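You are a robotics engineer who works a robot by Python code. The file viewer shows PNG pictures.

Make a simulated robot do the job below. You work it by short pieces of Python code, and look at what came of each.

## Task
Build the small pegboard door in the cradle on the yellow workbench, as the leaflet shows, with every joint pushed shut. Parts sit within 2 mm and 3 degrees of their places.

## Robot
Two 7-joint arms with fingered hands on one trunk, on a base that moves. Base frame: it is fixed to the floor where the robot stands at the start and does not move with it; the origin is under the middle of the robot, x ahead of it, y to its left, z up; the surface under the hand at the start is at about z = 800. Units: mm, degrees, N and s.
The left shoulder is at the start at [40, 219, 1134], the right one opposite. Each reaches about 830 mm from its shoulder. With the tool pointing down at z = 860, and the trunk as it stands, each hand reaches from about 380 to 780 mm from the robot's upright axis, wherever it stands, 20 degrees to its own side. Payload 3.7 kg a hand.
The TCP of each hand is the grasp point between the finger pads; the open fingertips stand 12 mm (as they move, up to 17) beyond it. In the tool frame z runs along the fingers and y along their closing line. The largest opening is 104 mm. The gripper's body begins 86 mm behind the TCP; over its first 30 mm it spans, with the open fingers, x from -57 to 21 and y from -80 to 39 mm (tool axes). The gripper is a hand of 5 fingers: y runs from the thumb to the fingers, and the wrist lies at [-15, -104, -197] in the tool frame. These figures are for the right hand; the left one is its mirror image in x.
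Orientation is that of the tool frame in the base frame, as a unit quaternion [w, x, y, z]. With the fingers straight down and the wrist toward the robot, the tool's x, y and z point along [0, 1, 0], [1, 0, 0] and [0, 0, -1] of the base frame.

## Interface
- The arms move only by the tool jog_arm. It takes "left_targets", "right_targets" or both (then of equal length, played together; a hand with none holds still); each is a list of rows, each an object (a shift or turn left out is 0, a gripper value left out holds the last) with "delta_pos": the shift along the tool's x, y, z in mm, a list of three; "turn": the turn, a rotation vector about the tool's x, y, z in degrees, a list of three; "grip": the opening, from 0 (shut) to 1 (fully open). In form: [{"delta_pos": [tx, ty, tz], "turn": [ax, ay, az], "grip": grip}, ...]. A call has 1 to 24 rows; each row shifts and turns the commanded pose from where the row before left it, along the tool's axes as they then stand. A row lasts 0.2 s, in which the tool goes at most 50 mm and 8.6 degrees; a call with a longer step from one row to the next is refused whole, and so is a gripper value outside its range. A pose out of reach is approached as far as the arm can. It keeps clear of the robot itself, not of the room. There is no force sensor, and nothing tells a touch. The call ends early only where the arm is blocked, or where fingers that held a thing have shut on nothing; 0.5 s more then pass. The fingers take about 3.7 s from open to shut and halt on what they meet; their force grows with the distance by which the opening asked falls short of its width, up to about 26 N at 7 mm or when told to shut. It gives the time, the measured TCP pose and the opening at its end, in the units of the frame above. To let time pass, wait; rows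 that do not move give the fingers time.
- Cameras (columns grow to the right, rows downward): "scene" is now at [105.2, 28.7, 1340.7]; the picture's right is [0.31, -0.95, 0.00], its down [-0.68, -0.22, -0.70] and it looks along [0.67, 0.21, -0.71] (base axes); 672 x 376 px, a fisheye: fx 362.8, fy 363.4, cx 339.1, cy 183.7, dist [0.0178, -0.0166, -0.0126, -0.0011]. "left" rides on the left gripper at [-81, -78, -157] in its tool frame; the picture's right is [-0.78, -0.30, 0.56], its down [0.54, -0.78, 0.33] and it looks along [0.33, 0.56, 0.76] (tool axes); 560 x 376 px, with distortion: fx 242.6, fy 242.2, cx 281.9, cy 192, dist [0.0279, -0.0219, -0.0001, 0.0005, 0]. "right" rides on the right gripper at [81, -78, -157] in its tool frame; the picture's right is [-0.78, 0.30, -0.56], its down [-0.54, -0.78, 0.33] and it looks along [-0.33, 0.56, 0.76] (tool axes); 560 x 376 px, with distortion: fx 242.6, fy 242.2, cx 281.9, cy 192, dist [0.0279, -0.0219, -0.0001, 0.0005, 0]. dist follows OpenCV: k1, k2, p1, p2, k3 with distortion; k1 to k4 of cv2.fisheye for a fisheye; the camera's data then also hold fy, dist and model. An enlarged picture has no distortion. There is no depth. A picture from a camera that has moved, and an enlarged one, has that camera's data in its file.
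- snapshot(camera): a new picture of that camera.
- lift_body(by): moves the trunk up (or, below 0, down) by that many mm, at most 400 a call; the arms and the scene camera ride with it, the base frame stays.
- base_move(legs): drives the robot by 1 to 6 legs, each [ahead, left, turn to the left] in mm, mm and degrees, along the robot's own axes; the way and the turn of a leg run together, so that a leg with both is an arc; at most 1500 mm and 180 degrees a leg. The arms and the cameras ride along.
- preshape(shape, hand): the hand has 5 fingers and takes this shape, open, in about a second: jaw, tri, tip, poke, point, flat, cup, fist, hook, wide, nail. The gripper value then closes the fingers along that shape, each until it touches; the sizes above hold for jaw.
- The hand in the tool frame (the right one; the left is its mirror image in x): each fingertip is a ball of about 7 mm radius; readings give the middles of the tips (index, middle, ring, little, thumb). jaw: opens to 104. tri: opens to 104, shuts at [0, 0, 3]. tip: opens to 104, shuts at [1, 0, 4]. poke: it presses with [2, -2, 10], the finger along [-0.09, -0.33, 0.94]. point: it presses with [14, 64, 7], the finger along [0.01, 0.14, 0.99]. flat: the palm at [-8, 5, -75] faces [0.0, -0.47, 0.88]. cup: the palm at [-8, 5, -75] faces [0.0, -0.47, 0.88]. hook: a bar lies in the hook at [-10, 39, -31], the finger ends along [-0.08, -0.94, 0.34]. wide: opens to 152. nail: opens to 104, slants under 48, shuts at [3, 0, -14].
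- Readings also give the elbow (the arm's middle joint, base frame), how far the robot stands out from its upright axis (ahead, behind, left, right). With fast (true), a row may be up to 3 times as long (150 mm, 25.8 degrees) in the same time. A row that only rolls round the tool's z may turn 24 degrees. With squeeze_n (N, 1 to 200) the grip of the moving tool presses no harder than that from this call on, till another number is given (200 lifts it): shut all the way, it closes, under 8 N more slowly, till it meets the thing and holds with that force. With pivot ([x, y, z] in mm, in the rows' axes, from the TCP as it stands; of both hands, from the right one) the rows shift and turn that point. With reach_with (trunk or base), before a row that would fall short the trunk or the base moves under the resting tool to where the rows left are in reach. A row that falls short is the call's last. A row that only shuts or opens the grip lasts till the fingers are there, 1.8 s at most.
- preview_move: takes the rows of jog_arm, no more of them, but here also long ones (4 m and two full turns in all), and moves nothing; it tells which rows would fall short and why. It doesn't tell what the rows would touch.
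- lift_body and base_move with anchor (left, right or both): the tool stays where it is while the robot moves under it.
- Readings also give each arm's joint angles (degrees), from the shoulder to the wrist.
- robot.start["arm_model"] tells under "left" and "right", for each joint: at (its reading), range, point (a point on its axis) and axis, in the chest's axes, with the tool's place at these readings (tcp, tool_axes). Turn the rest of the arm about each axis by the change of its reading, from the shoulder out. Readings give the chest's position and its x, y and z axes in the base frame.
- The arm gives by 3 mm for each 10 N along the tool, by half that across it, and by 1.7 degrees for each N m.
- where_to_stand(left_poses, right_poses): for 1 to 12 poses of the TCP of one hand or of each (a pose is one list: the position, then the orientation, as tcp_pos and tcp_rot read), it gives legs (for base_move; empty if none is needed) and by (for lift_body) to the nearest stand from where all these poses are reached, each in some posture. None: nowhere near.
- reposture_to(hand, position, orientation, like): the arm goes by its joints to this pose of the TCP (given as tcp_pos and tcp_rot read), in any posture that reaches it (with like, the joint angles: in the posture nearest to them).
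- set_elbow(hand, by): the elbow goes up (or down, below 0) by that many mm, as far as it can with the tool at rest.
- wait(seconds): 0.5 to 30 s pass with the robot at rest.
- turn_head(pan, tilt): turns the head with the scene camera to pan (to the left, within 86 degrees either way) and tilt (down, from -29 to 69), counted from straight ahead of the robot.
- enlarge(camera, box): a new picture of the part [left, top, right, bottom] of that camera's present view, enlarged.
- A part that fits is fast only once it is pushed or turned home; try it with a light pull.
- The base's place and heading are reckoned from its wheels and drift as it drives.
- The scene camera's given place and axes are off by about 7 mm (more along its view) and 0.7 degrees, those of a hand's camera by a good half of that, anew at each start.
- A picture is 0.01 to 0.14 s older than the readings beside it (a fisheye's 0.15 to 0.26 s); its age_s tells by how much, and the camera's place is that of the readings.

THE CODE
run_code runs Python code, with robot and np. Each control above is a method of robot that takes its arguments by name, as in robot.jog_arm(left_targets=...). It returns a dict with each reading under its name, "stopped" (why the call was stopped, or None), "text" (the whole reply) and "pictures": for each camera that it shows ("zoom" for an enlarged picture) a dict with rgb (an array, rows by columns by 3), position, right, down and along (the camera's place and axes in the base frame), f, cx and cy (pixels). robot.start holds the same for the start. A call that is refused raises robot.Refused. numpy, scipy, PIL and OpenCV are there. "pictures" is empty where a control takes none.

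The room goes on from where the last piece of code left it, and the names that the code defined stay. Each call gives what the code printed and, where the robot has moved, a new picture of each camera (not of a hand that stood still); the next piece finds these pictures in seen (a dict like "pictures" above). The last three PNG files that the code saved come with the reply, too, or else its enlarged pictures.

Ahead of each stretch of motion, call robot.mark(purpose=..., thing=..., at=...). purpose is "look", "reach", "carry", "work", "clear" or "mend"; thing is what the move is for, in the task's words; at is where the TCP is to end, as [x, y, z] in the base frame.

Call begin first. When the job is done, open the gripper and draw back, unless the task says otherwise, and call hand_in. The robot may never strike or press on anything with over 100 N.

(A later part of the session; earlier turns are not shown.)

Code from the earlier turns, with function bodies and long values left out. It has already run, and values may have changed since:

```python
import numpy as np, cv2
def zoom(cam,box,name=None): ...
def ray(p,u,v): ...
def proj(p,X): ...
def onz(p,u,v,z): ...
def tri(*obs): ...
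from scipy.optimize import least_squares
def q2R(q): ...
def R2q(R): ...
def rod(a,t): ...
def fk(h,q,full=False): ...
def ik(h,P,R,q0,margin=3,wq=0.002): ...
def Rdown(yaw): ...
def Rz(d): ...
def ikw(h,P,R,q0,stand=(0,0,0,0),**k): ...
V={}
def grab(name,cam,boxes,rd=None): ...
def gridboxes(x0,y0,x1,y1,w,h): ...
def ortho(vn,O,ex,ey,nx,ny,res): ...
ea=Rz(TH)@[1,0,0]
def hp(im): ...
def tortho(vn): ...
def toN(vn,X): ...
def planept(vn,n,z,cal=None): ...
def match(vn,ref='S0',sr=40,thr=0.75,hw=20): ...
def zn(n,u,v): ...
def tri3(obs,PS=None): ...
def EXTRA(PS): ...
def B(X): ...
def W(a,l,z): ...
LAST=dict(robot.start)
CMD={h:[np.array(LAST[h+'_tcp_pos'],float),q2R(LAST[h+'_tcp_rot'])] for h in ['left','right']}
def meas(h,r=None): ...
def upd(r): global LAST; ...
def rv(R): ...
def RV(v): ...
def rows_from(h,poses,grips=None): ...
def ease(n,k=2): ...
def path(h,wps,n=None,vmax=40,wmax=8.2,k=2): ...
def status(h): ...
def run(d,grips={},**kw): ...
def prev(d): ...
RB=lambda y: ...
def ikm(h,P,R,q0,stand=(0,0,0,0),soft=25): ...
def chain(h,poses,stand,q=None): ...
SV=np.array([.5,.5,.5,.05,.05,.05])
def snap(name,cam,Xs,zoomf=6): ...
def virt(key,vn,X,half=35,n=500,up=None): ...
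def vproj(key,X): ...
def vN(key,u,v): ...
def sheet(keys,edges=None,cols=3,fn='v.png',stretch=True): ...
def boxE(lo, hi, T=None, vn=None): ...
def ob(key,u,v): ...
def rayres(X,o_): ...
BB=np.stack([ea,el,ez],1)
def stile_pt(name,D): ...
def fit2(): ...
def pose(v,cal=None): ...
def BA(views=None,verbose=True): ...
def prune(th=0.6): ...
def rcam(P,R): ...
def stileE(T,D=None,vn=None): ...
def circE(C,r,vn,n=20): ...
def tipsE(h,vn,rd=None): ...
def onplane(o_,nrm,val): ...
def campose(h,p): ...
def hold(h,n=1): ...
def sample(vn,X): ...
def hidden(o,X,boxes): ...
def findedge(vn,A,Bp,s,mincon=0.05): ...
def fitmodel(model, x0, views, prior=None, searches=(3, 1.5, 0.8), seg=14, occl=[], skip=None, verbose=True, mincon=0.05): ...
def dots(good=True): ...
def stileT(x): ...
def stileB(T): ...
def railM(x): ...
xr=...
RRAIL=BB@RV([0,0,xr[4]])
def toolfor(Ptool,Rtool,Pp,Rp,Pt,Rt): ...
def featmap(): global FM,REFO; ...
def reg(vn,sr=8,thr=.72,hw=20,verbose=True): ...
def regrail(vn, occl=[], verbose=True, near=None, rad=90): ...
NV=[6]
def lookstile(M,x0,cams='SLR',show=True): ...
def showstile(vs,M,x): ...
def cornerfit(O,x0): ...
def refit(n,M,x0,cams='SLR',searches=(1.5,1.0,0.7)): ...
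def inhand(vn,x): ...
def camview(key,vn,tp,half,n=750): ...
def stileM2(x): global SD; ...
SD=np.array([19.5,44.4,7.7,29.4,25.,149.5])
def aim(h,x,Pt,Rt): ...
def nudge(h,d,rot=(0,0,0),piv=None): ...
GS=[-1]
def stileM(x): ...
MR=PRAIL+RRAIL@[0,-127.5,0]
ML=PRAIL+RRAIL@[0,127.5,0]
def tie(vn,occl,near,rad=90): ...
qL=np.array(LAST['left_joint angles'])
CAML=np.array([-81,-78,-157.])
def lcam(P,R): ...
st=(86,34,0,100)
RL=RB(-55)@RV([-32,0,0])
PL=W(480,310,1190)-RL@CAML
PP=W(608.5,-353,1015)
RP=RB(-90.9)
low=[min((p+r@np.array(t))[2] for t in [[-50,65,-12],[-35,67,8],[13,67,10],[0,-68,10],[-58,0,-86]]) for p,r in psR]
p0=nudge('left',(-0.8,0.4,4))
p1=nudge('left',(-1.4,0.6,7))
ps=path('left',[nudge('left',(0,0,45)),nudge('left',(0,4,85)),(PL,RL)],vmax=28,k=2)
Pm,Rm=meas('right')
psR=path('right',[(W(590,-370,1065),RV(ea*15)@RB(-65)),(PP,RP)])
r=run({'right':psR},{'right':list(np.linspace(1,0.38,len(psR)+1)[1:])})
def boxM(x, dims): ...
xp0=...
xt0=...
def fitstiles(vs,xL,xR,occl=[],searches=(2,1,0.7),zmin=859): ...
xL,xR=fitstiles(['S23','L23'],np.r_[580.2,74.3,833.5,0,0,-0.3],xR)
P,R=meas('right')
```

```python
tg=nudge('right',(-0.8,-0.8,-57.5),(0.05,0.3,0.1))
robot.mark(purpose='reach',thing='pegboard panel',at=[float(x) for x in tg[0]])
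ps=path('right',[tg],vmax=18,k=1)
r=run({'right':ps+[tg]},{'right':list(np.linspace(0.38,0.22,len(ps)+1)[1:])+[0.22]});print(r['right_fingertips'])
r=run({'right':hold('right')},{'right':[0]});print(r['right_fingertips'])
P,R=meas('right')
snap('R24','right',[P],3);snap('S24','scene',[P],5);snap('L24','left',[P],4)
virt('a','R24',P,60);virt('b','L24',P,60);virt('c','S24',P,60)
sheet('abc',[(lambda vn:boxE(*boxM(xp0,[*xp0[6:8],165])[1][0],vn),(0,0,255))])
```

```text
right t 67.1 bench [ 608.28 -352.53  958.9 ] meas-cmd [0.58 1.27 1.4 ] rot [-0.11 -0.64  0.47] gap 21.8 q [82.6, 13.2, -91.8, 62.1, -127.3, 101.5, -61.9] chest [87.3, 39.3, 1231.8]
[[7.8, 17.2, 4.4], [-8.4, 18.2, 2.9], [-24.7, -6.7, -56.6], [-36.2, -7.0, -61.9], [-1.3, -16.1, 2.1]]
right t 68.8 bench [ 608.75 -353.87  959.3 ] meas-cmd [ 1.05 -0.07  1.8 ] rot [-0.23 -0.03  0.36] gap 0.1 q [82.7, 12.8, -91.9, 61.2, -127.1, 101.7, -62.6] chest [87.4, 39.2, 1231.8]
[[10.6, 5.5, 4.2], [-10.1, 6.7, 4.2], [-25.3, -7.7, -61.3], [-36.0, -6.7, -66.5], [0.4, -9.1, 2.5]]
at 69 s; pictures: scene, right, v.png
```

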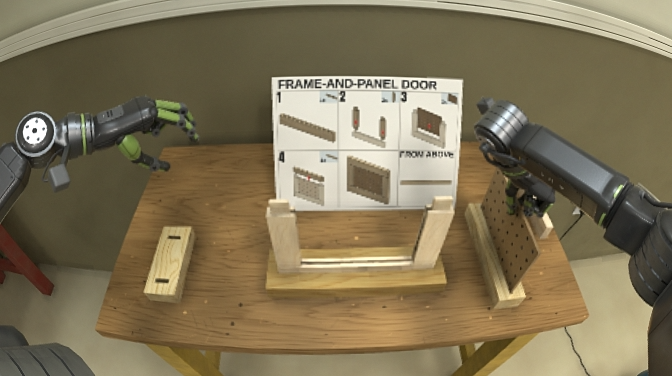

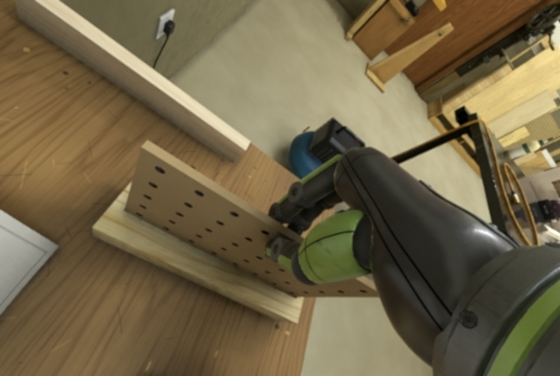

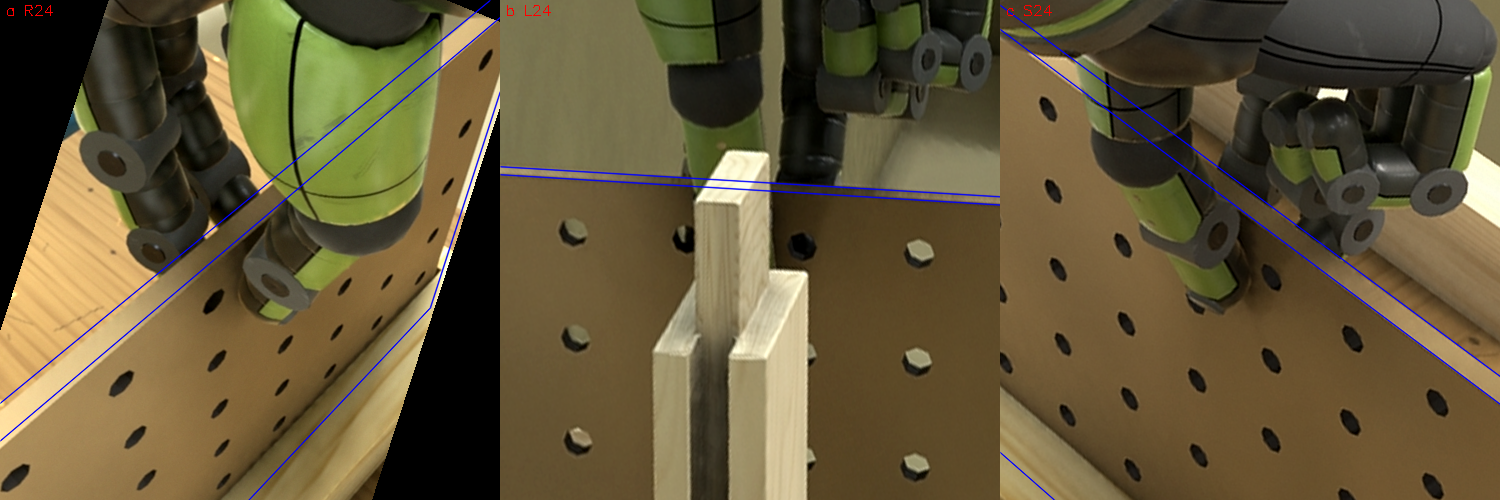

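```python
robot.mark(purpose='carry',thing='pegboard panel to the frame',at=[float(x) for x in W(579.6,-53,1190)])
r=run({'right':path('right',[nudge('right',(0,0,55))],vmax=11,k=1)});print(r['right_fingertips'])
P,R=meas('right')
def lookall(n,Xs,zf={'S':5,'L':5,'R':4},extra={}):
    for c in Xs:
        cam={'S':'scene','L':'left','R':'right'}[c];vn=c+str(n)
        snap(vn,cam,Xs[c],zf[c])
        if c in extra: grab(vn,cam,extra[c],dict(LAST))
        reg(vn)
cs=[P+W(a,0,z) for a in (-100,100) for z in (10,-135)]
lookall(25,{'S':cs,'L':cs,'R':cs},{'S':4,'L':4,'R':3})
xp1=fitmodel(lambda x:boxM(x,[223.5,6.1,x[6]]),np.r_[xp0[:6]+[0,1,55,0,0,0],163.5],['S25','L25','R25'],prior=[5,5,5,3,3,3,3],searches=(5,4,3,2,1,0.7))
for k,vn in zip('abc',['R25','L25','S25']): virt(k,vn,P-[0,0,65],135)
sheet('abc',[(lambda vn:boxE(*boxM(xp1,[223.5,6.1,xp1[6]])[1][0],vn),(0,0,255))])
```

```text
right t 70.4 bench [ 609.59 -353.33 1013.4 ] meas-cmd [1.89 0.47 0.9 ] rot [-0.12 -0.05  0.36] gap 0.1 q [88.0, 13.6, -90.2, 63.2, -124.4, 106.3, -64.6] chest [87.5, 39.1, 1231.8]
[[8.2, 4.2, 3.2], [-6.4, 6.0, 4.0], [-25.3, -4.4, -66.2], [-36.9, -4.4, -70.5], [-1.1, -8.9, 2.8]]
S25 23 feat [-0.17  0.01  0.02 -0.03  0.01 -0.01] med 0.04
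L25 2 feat [ 0.06  0.2  -0.02 -0.02  0.01  0.01] med 0.03
R25 3 feat [ 0.88  1.42  0.58 -0.1   0.07 -0.02] med 0.06
fit [ 609.99 -351.53 1031.46    1.23    0.55    2.54  164.82] 
  sd [0.1  0.12 0.06 0.06 0.04 0.05 0.18] {'S25': (37, np.int64(23)), 'L25': (42, np.int64(36)), 'R25': (20, np.int64(12))} med 0.2
at 70 s; pictures: scene, right, v.png
```

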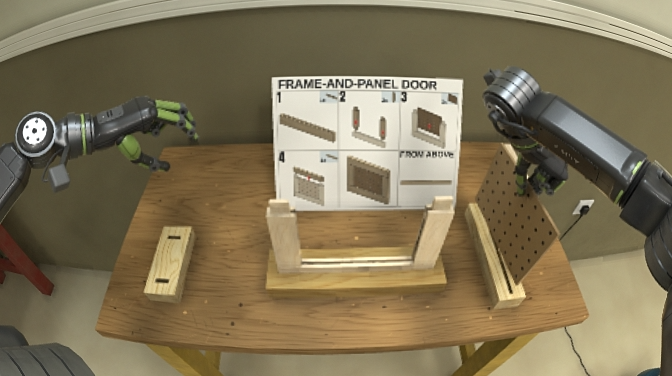

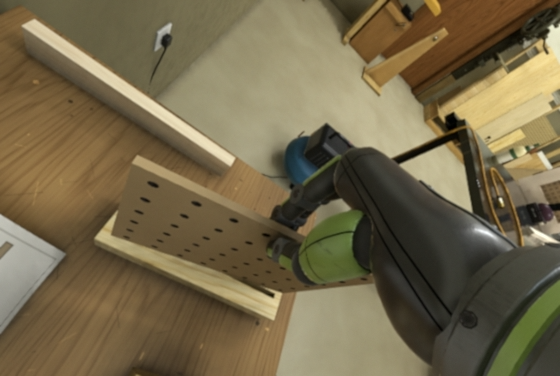

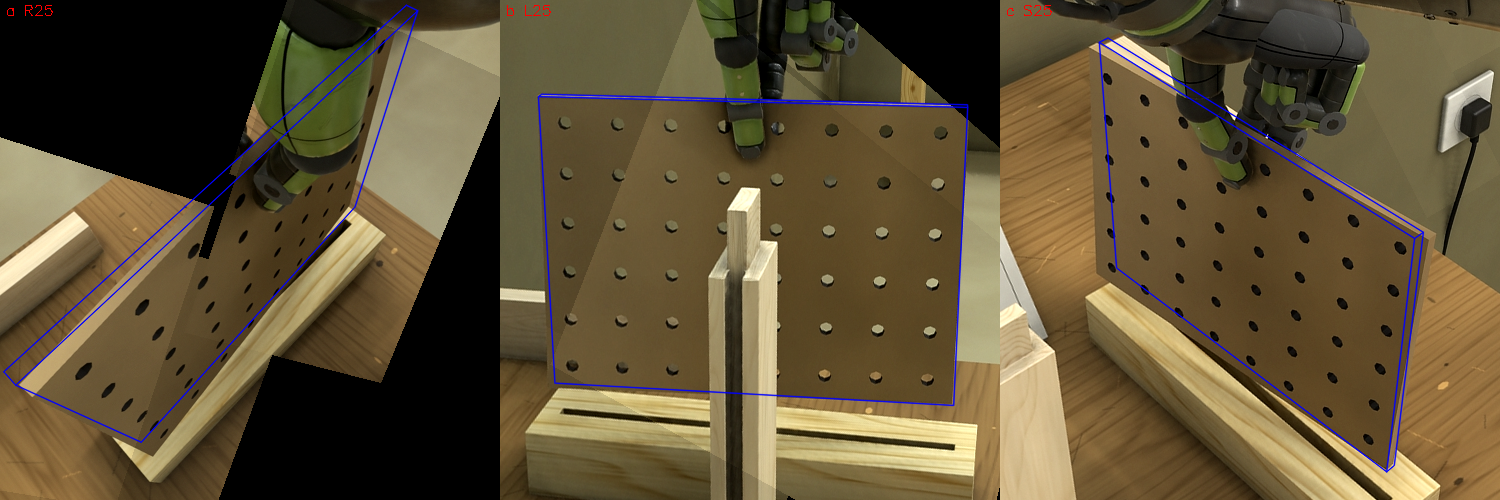

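```python
def boxcorner(O,x0,dims):
    def f(x):
        P,R=W(*x[:3]),BB@RV(x[3:6]);return np.concatenate([rayres(P+R@(np.array(s)*[dims[0]/2,dims[1]/2,-dims[2]]),o) for s,o in O])
    s=least_squares(f,x0[:6]);print('corner fit',s.x,s.fun.std().round(2));return s.x
O=[((1,1,0),ob('a',28,394)),((1,1,1),ob('a',153,457)),((1,1,0),ob('b',536,97)),((1,1,1),ob('b',550,390)),((-1,1,1),ob('b',954,404)),((-1,1,0),ob('b',965,105)),((1,1,0),ob('c',1091,48)),((1,1,1),ob('c',1096,272)),((-1,1,0),ob('c',1424,236)),((-1,1,1),ob('c',1390,471))]
xp1=boxcorner(O,xp1,[223.5,6.1,163.5])
xp1=fitmodel(lambda x:boxM(x,[223.5,6.1,x[6]]),np.r_[xp1,163.5],['S25','L25','R25'],prior=[5,5,5,3,3,3,3],searches=(2,1,0.7))
for k,vn in zip('abc',['R25','L25','S25']): virt(k,vn,P-[0,0,65],135)
sheet('abc',[(lambda vn:boxE(*boxM(xp1,[223.5,6.1,xp1[6]])[1][0],vn),(0,0,255))])
HP=xp1[6]
CT=(stileT(xL)[0]+stileT(xR)[0])/2;print(B(CT))
Pt,Rt=aim('right',xp1,CT+[0,0,25+15+HP],RRAIL@RV([0,0,90]));print(B(Pt),B(rv(Rt@RB(0).T)))
def slerp(Ra,Rb,u): return Ra@RV(u*rv(Ra.T@Rb))
Rc=CMD['right'][1]
ps=path('right',[(W(600,-345,1150),slerp(Rc,Rt,0.15)),(W(590,-285,1222),slerp(Rc,Rt,0.45)),(W(582,-110,1222),slerp(Rc,Rt,0.92)),(Pt,Rt)],vmax=26,wmax=6,k=2)
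print(len(ps));prev({'right':ps})
for p,r in ps[::2]:
    D=r@Rc.T;T=(p+D@(W(*xp1[:3])-CMD['right'][0]),D@BB@RV(xp1[3:6]))
    print([B(T[0]+T[1]@[s*112,0,-HP]).round().tolist() for s in (1,-1)])
```

```text
corner fit [ 609.46 -351.96 1030.97    3.45    0.14    6.04] 0.86
fit [ 608.79 -349.5  1031.95    2.57   -0.12    5.88  163.82] 
  sd [0.07 0.09 0.06 0.05 0.03 0.05 0.11] {'S25': (52, np.int64(44)), 'L25': (63, np.int64(55)), 'R25': (33, np.int64(22))} med 0.14
[ 579.65  -52.91 1008.  ]
[ 584.68  -54.55 1192.59] [-0.41 -2.5  -7.02]
21
every row is in reach
right fingertips at the last pose, as now bent (base frame): [[568.0, 161.0, 1190.0], [574.0, 147.0, 1190.0], [565.0, 125.0, 1259.0], [567.0, 114.0, 1264.0], [558.0, 148.0, 1190.0]]
[[720.0, -329.0, 879.0], [497.0, -355.0, 878.0]]
[[717.0, -321.0, 926.0], [497.0, -361.0, 925.0]]
[[711.0, -308.0, 976.0], [495.0, -367.0, 975.0]]
[[701.0, -289.0, 1019.0], [494.0, -373.0, 1017.0]]
[[684.0, -244.0, 1062.0], [498.0, -368.0, 1060.0]]
[[664.0, -191.0, 1079.0], [507.0, -351.0, 1076.0]]
[[642.0, -132.0, 1079.0], [520.0, -320.0, 1076.0]]
[[619.0, -68.0, 1078.0], [537.0, -277.0, 1077.0]]
[[596.0, -10.0, 1078.0], [557.0, -230.0, 1077.0]]
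[[584.0, 37.0, 1064.0], [572.0, -186.0, 1064.0]]
[[580.0, 59.0, 1048.0], [579.0, -165.0, 1048.0]]
at 70 s; pictures: scene, v.png
```

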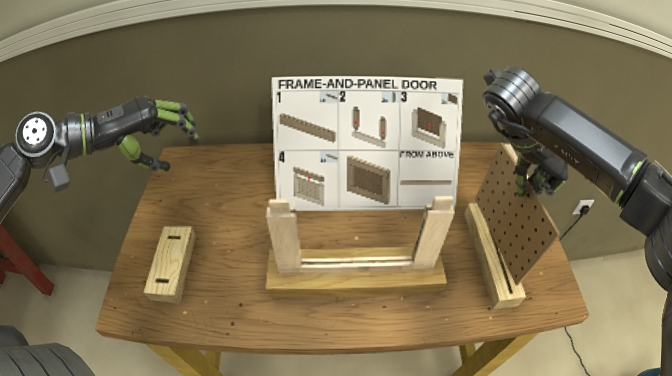

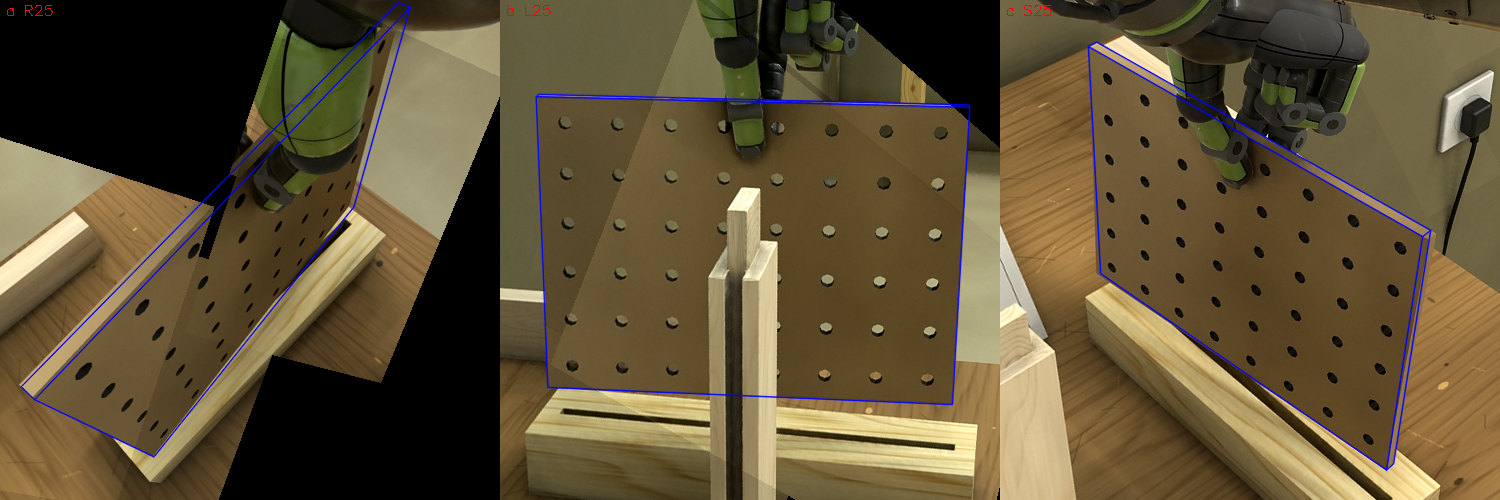

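```python
robot.mark(purpose='carry',thing='pegboard panel to the frame',at=[float(x) for x in Pt])
r=run({'right':ps});print(r['right_fingertips'])
PD=[6.1,223.5,163.7]
def panM(x):  # middle of the lower edge, rotation
    T=(W(*x[:3]),BB@RV(x[3:6]));b=([-PD[0]/2,-PD[1]/2,0],[PD[0]/2,PD[1]/2,PD[2]],T);return boxE(*b),[b]
GL=lambda: stileT(xL)[0]+RRAIL@[0,-15,0]
GR=lambda: stileT(xR)[0]+RRAIL@[0,15,0]
NV[0]=25
def lookpanel(x0,searches=(3,2,1.2,0.7)):
    NV[0]+=1;n=NV[0];P,R=meas('right');T=panM(x0)[1][0][2]
    lo=[T[0]+T[1]@[0,s*112,0] for s in (1,-1)];hi=[T[0]+T[1]@[0,s*105,125] for s in (1,-1)]
    for c,cam in (('S','scene'),('L','left'),('R','right')):
        vn=c+str(n)
        snap(vn,cam,[GL()+[0,0,15],GR()+[0,0,15]],6 if c=='S' else 5)
        snap(vn,cam,hi+[T[0]],4 if c=='S' else 3)
        snap(vn,cam,{'S':[ML+W(0,120,-55),MR+W(-90,60,-55)],'L':[ML+W(100,0,-55),ML+W(20,120,-55)],'R':[ML+W(100,-40,-55),MR+W(-90,60,-55)]}[c],3)
        reg(vn)
    return fitpanel(n,x0,searches)
def fitpanel(n,x0,searches=(1.5,1,0.7),cams='SLR'):
    global xL,xR
    vs=[c+str(n) for c in cams];P,R=meas('right')
    def sk(vn,X):
        t=R.T@(X-P);return (t[2]<0 and -70<t[0]<30) or (vn[0]=='R' and t[0]<-60 and t[2]<110)
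    x=fitmodel(panM,x0,vs,prior=[5,5,5,3,3,3],searches=searches,skip=sk,occl=stileB(stileT(xL))+stileB(stileT(xR)))
    xL,xR=fitstiles(vs,xL,xR,occl=[(np.array(a)-1,np.array(b)+1,T) for a,b,T in panM(x)[1]],searches=(1,0.7),zmin=930)
    showpanel(n,x);return x
def showpanel(n,x):
    T=panM(x)[1][0][2]
    print('left corner - groove',B(T[0]+T[1]@[0,PD[1]/2,0]-GL()),'right corner - groove',B(T[0]-T[1]@[0,PD[1]/2,0]-GR()),'rot',x[3:]-[0,0,xr[4]])
    ks=[];dz=np.clip(T[0][2]-1008-5,0,25)
    for s,G in (('l',GL()),('r',GR())):
        for c in 'SLR': virt(c+s,c+str(n),G+[0,0,dz],30);ks.append(c+s)
    sheet(ks,[(lambda vn:boxE(*panM(x)[1][0],vn),(0,255,255)),(lambda vn:stileE(stileT(xL),SD,vn)+stileE(stileT(xR),SD,vn),(0,0,255))]);sheet(ks,fn='w.png')
xp2=lookpanel(np.r_[B(CT+[0,0,40]),0,0,xr[4]],(4,3,2,1.2,0.7))
```

```text
right t 75.0 bench [ 584.29  -52.37 1192.3 ] meas-cmd [-0.39  2.18 -0.29] rot [ 0.06 -0.24  0.42] gap 0.1 q [112.1, 3.1, -87.2, 87.6, -106.1, 82.6, -106.7] chest [86.1, 37.8, 1233.7]
[[9.4, 4.7, 4.2], [-9.0, 5.9, 4.1], [-25.3, -4.4, -66.2], [-36.9, -4.4, -70.5], [0.5, -8.8, 3.1]]
S26 110 feat [ 0.02  0.79  0.01  0.03  0.01 -0.02] med 0.07
out of view L26 [ 579.05 -157.91 1173.  ] 412 -28
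L26 29 feat [ 0.22  0.14 -0.37 -0.05 -0.01 -0.01] med 0.08
R26 26 feat [ 0.15  0.45  0.55 -0.05  0.01  0.11] med 0.08
fit [ 580.42  -50.56 1047.22    1.04   -0.1    -1.49] 
  sd [0.09 0.08 0.11 0.04 0.05 0.04] {'S26': (42, np.int64(33)), 'L26': (22, np.int64(13)), 'R26': (23, np.int64(17))} med 0.22
fit [580.38  74.04 833.47  -0.14  -0.03  -0.58] 
  sd [0.26 0.16 0.12 0.06 0.09 0.17] {'S26': (47, np.int64(46)), 'L26': (26, np.int64(26)), 'R26': (42, np.int64(37))} med 0.16
fit [ 578.74 -180.52  833.59   -0.03   -0.      0.23] 
  sd [0.19 0.24 0.14 0.09 0.07 0.1 ] {'S26': (47, np.int64(46)), 'L26': (44, np.int64(41)), 'R26': (35, np.int64(33))} med 0.16
shoulder centres [ 580.28   74.47 1007.97] [ 578.73 -180.43 1008.09]
left corner - groove [ 3.13  1.66 41.28] right corner - groove [-1.31  3.17 37.11] rot [ 1.04 -0.1  -1.17]
at 75 s; pictures: scene, right, v.png, w.png
```

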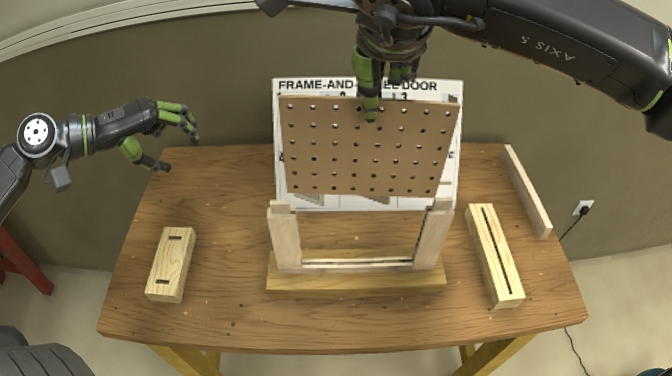

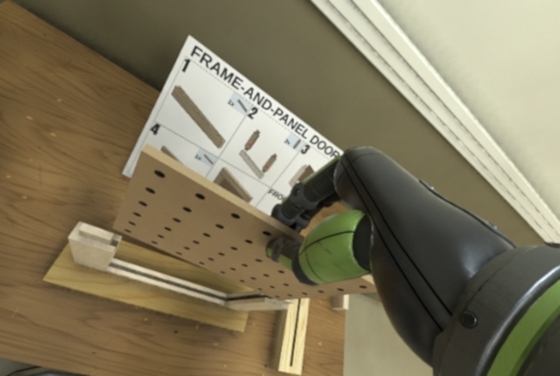

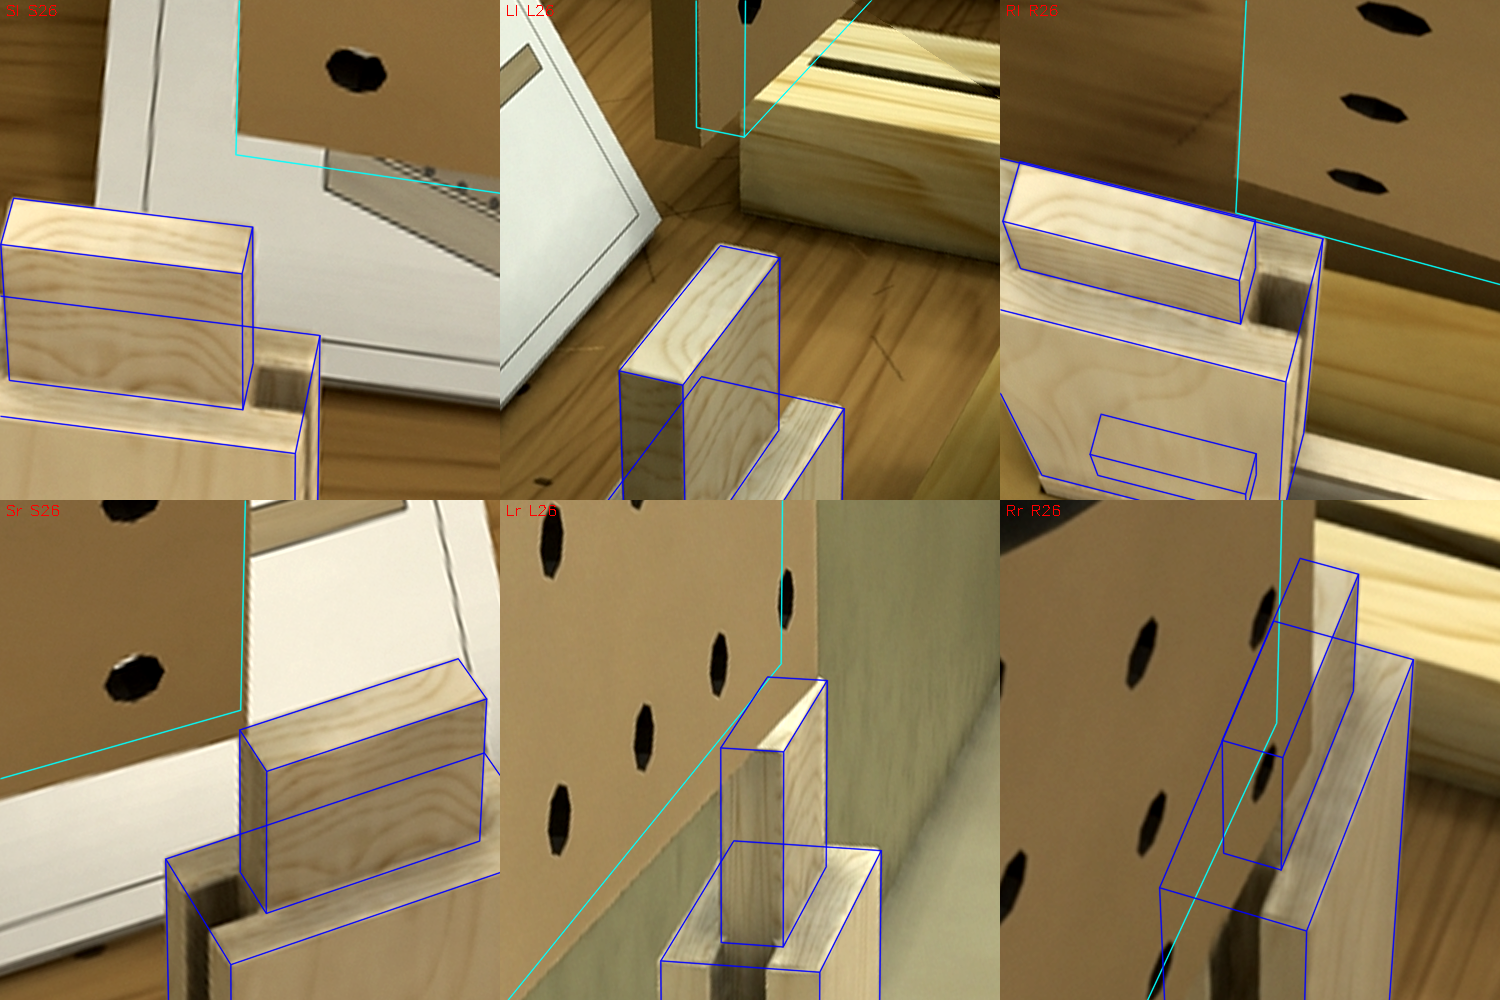

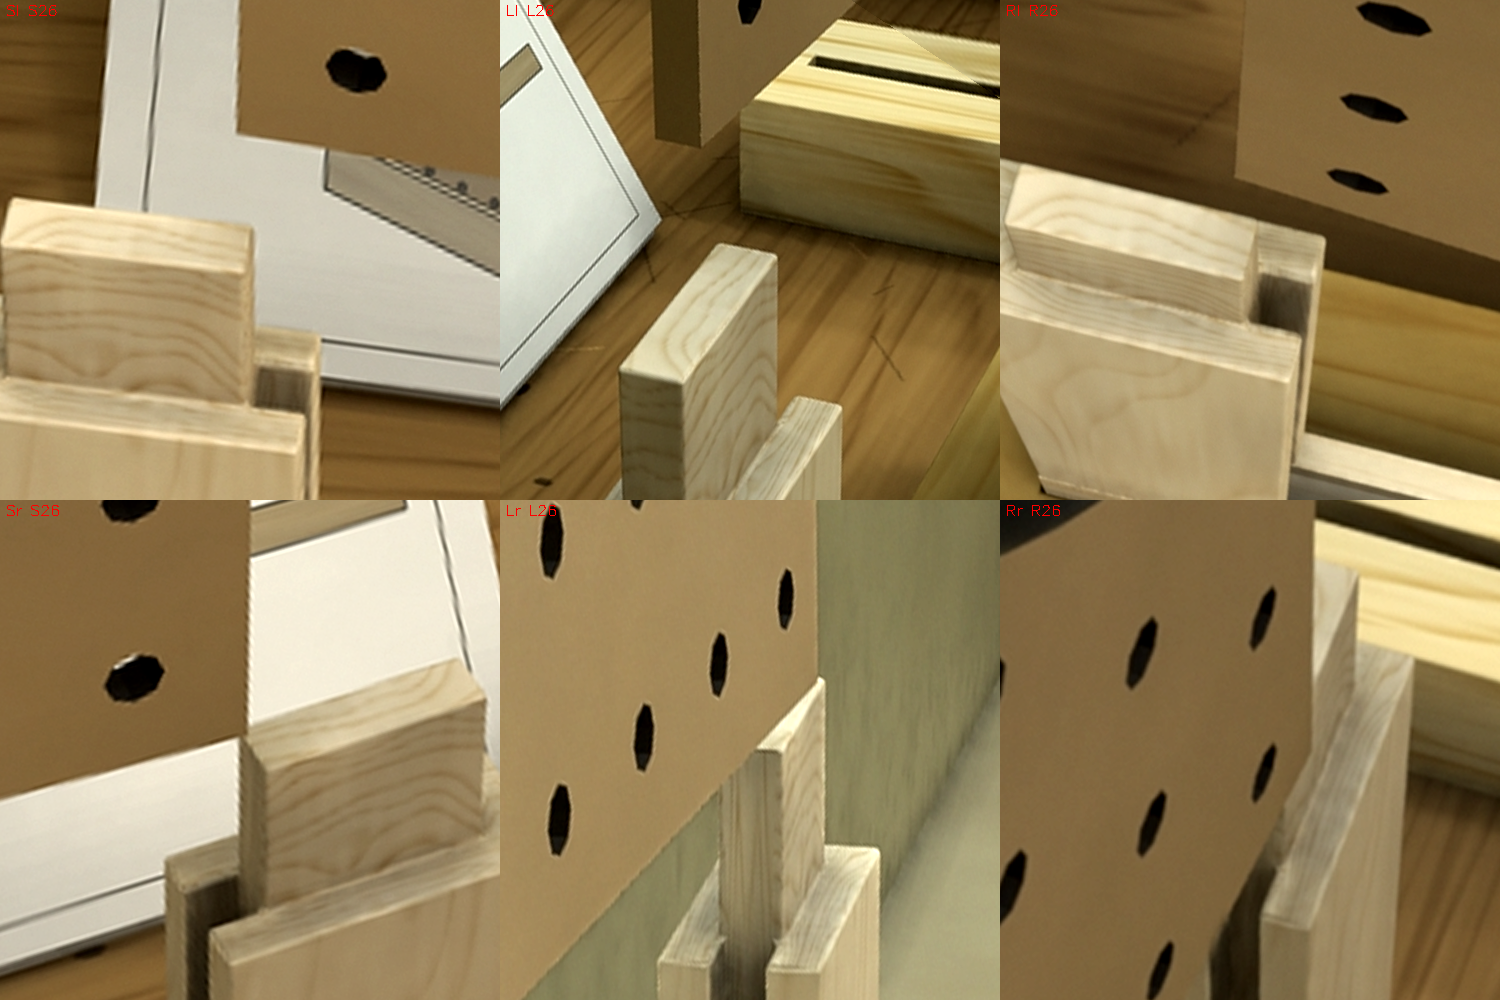

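```python
def pancorner(O,x0):
    def f(x):
        P,R=W(*x[:3]),BB@RV(x[3:6]);return np.r_[np.concatenate([rayres(P+R@(np.array(s)*[PD[0]/2,PD[1]/2,PD[2]]),o) for s,o in O]),0.1*(x-x0)]
    s=least_squares(f,x0);print('corner fit',s.x,s.fun.std().round(2));return s.x
O=[((-1,1,0),ob('Sl',237,133)),((-1,1,0),ob('Ll',701,148)),((1,1,0),ob('Ll',655,139)),((-1,1,0),ob('Rl',1236,177)),((-1,-1,0),ob('Sr',247,737)),((-1,-1,0),ob('Lr',818,679)),((-1,-1,0),ob('Rr',1310,750))]
xp2=fitpanel(26,pancorner(O,xp2),(2,1.2,0.7))
```

```text
corner fit [ 580.63  -49.57 1045.71    0.79    0.92   -3.91] 0.22
fit [ 580.07  -49.31 1046.27    1.08    1.32   -3.93] 
  sd [0.05 0.07 0.08 0.04 0.04 0.03] {'S26': (51, np.int64(40)), 'L26': (43, np.int64(40)), 'R26': (34, np.int64(28))} med 0.16
fit [580.34  74.04 833.46  -0.14  -0.02  -0.6 ] 
  sd [0.26 0.15 0.12 0.06 0.09 0.18] {'S26': (47, np.int64(46)), 'L26': (26, np.int64(26)), 'R26': (47, np.int64(41))} med 0.17
fit [ 578.62 -180.48  833.37   -0.01    0.06    0.21] 
  sd [0.19 0.26 0.14 0.1  0.08 0.1 ] {'S26': (44, np.int64(43)), 'L26': (42, np.int64(40)), 'R26': (29, np.int64(27))} med 0.14
shoulder centres [ 580.29   74.46 1007.96] [ 578.8  -180.46 1007.87]
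left corner - groove [ 7.55  2.7  40.32] right corner - groove [-6.49  4.68 36.38] rot [ 1.08  1.32 -3.6 ]
at 75 s; pictures: v.png, w.png
```

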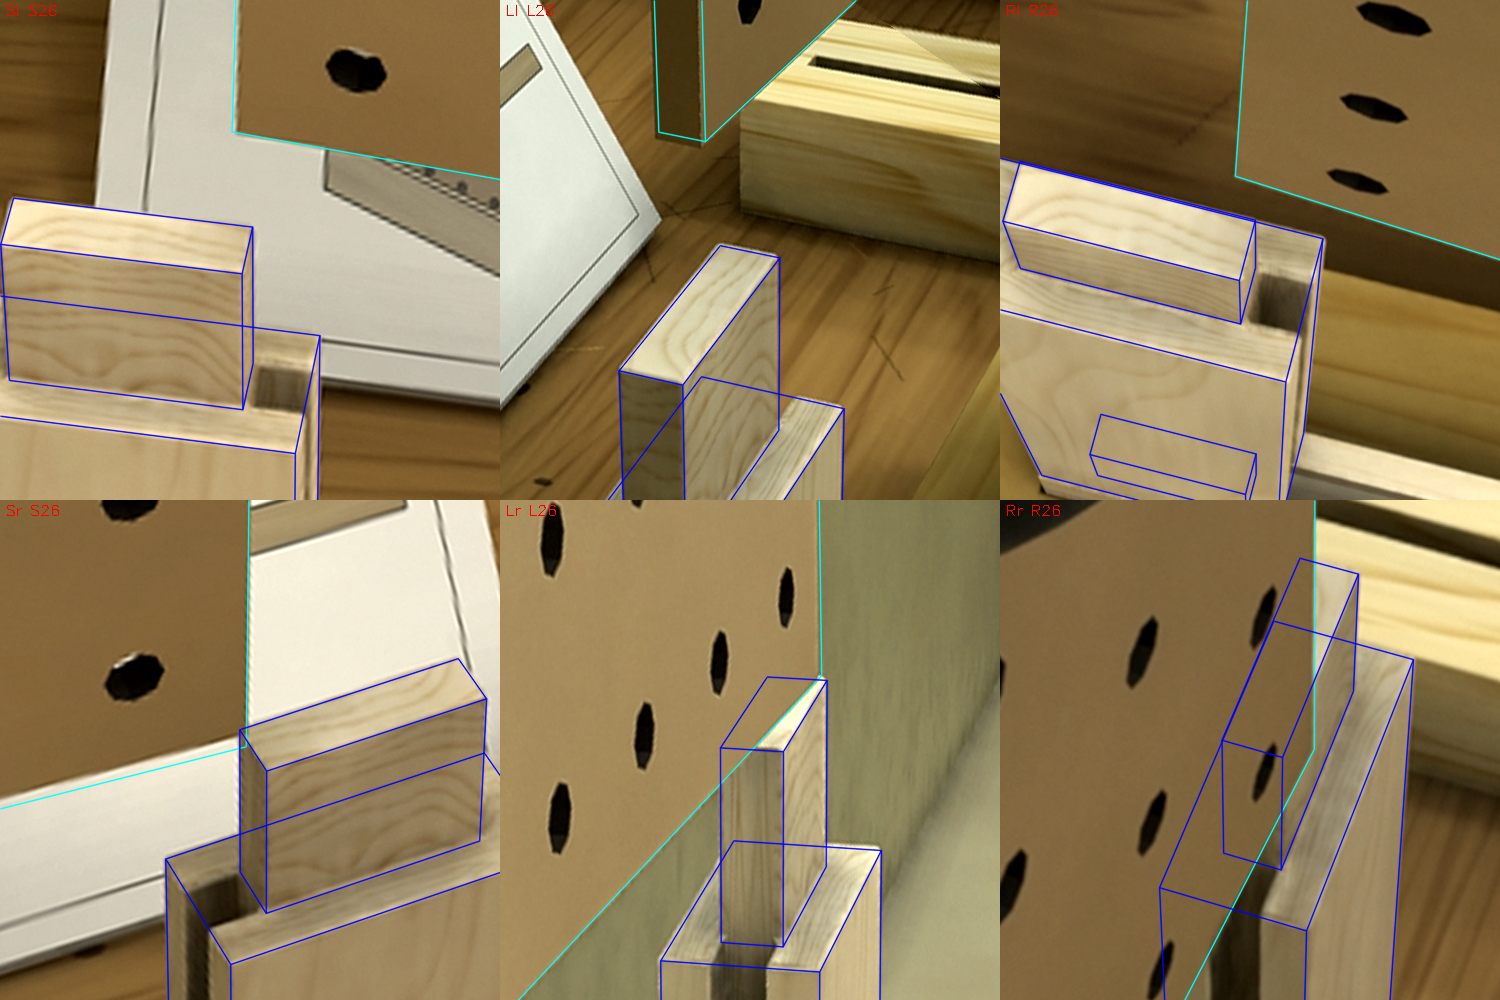

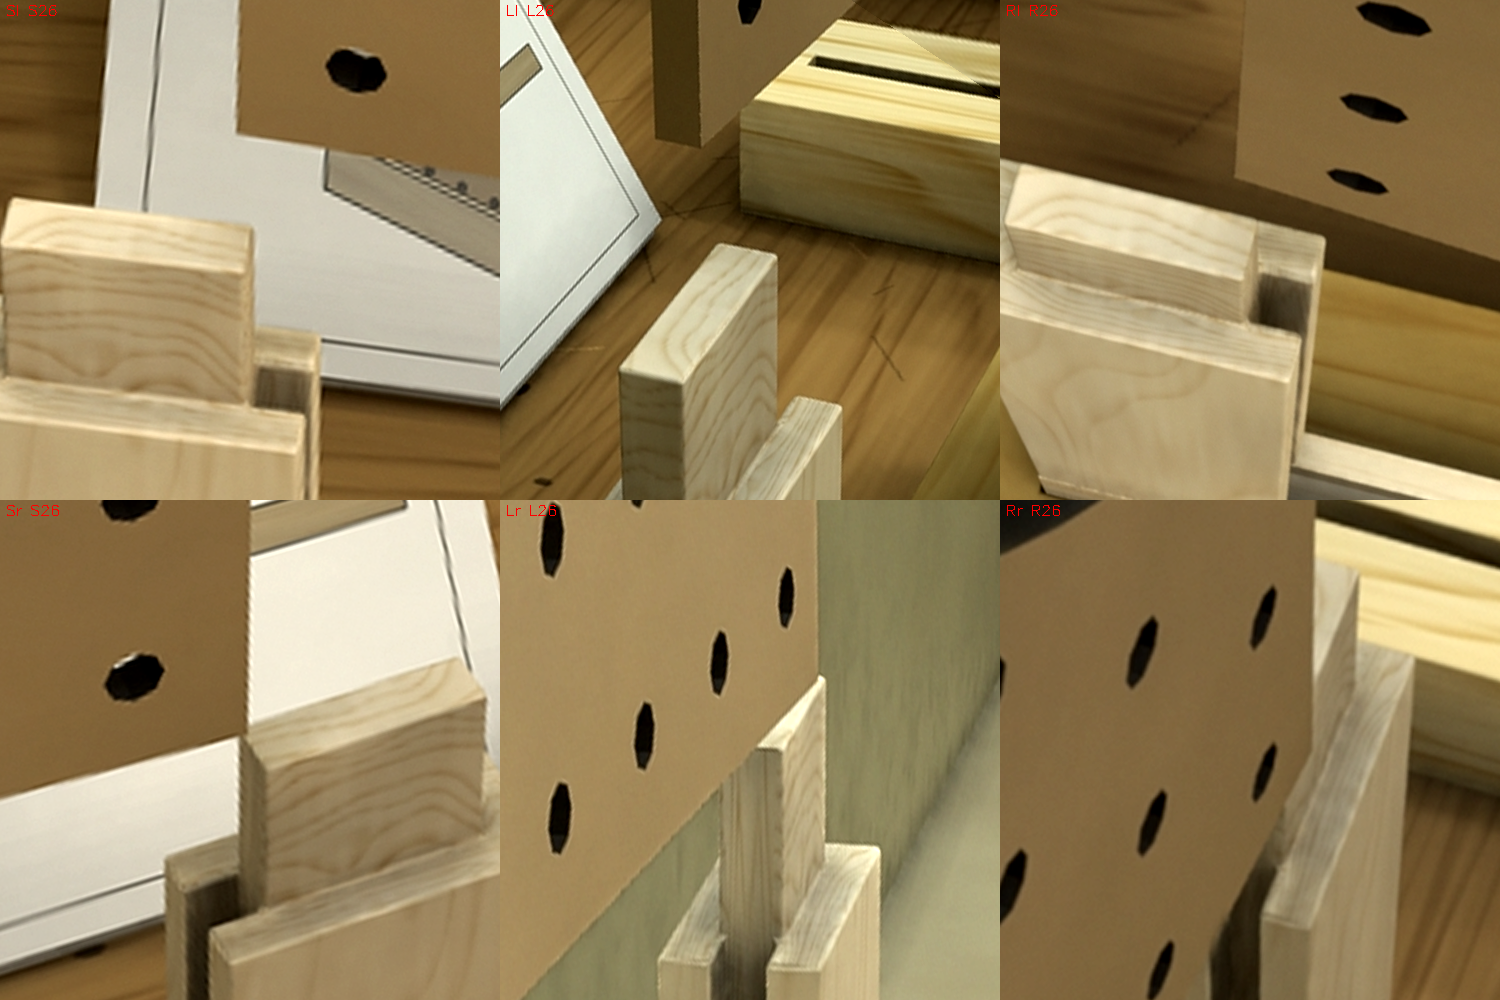

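```python
CT=(stileT(xL)[0]+stileT(xR)[0])/2
xe=xp2.copy();xe[3:]=[0.9,1.2,-3.92];xe[1]-=0.2
Pt,Rt=aim('right',xe,CT+[0,0,30.5],RRAIL)
ps=path('right',[(Pt,Rt)],n=5,k=2)
r=run({'right':ps+ps[-1:]});print(r['right_fingertips'])
xp3=lookpanel(np.r_[B(CT+[0,0,30.5]),0,0,xr[4]],(3,2,1.2,0.7))
```

```text
right t 76.3 bench [ 581.52  -55.82 1185.4 ] meas-cmd [ 0.19 -0.3   0.54] rot [ 0.18 -0.27  0.09] gap 0.1 q [111.3, 5.0, -87.7, 91.3, -107.9, 80.5, -107.6] chest [86.2, 37.3, 1233.7]
[[9.4, 4.7, 4.2], [-11.1, 6.0, 4.0], [-25.3, -4.4, -66.2], [-36.9, -4.4, -70.5], [-1.2, -8.9, 2.6]]
S27 110 feat [-0.63  0.53 -0.09  0.01  0.03 -0.04] med 0.07
out of view L27 [ 578.94 -158.   1163.41] 415 -21
L27 30 feat [ 0.3   0.23 -0.43 -0.03 -0.02 -0.  ] med 0.08
R27 29 feat [-0.06 -0.21 -1.16 -0.05 -0.    0.01] med 0.1
fit [ 579.48  -55.16 1040.42   -0.14   -0.23   -1.52] 
  sd [0.05 0.08 0.07 0.03 0.03 0.02] {'S27': (60, np.int64(57)), 'L27': (32, np.int64(28)), 'R27': (35, np.int64(30))} med 0.12
fit [580.31  74.15 833.49  -0.11   0.02  -0.47] 
  sd [0.24 0.15 0.11 0.06 0.08 0.15] {'S27': (47, np.int64(43)), 'L27': (25, np.int64(25)), 'R27': (45, np.int64(40))} med 0.12
fit [ 578.73 -180.56  833.42   -0.06    0.02    0.28] 
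  sd [0.18 0.25 0.14 0.1  0.07 0.09] {'S27': (44, np.int64(43)), 'L27': (43, np.int64(43)), 'R27': (35, np.int64(33))} med 0.12
shoulder centres [ 580.36   74.49 1007.99] [ 578.81 -180.38 1007.92]
left corner - groove [ 2.16 -2.94 32.16] right corner - groove [-2.37 -1.49 32.78] rot [-0.14 -0.23 -1.19]
at 76 s; pictures: scene, right, v.png, w.png
```

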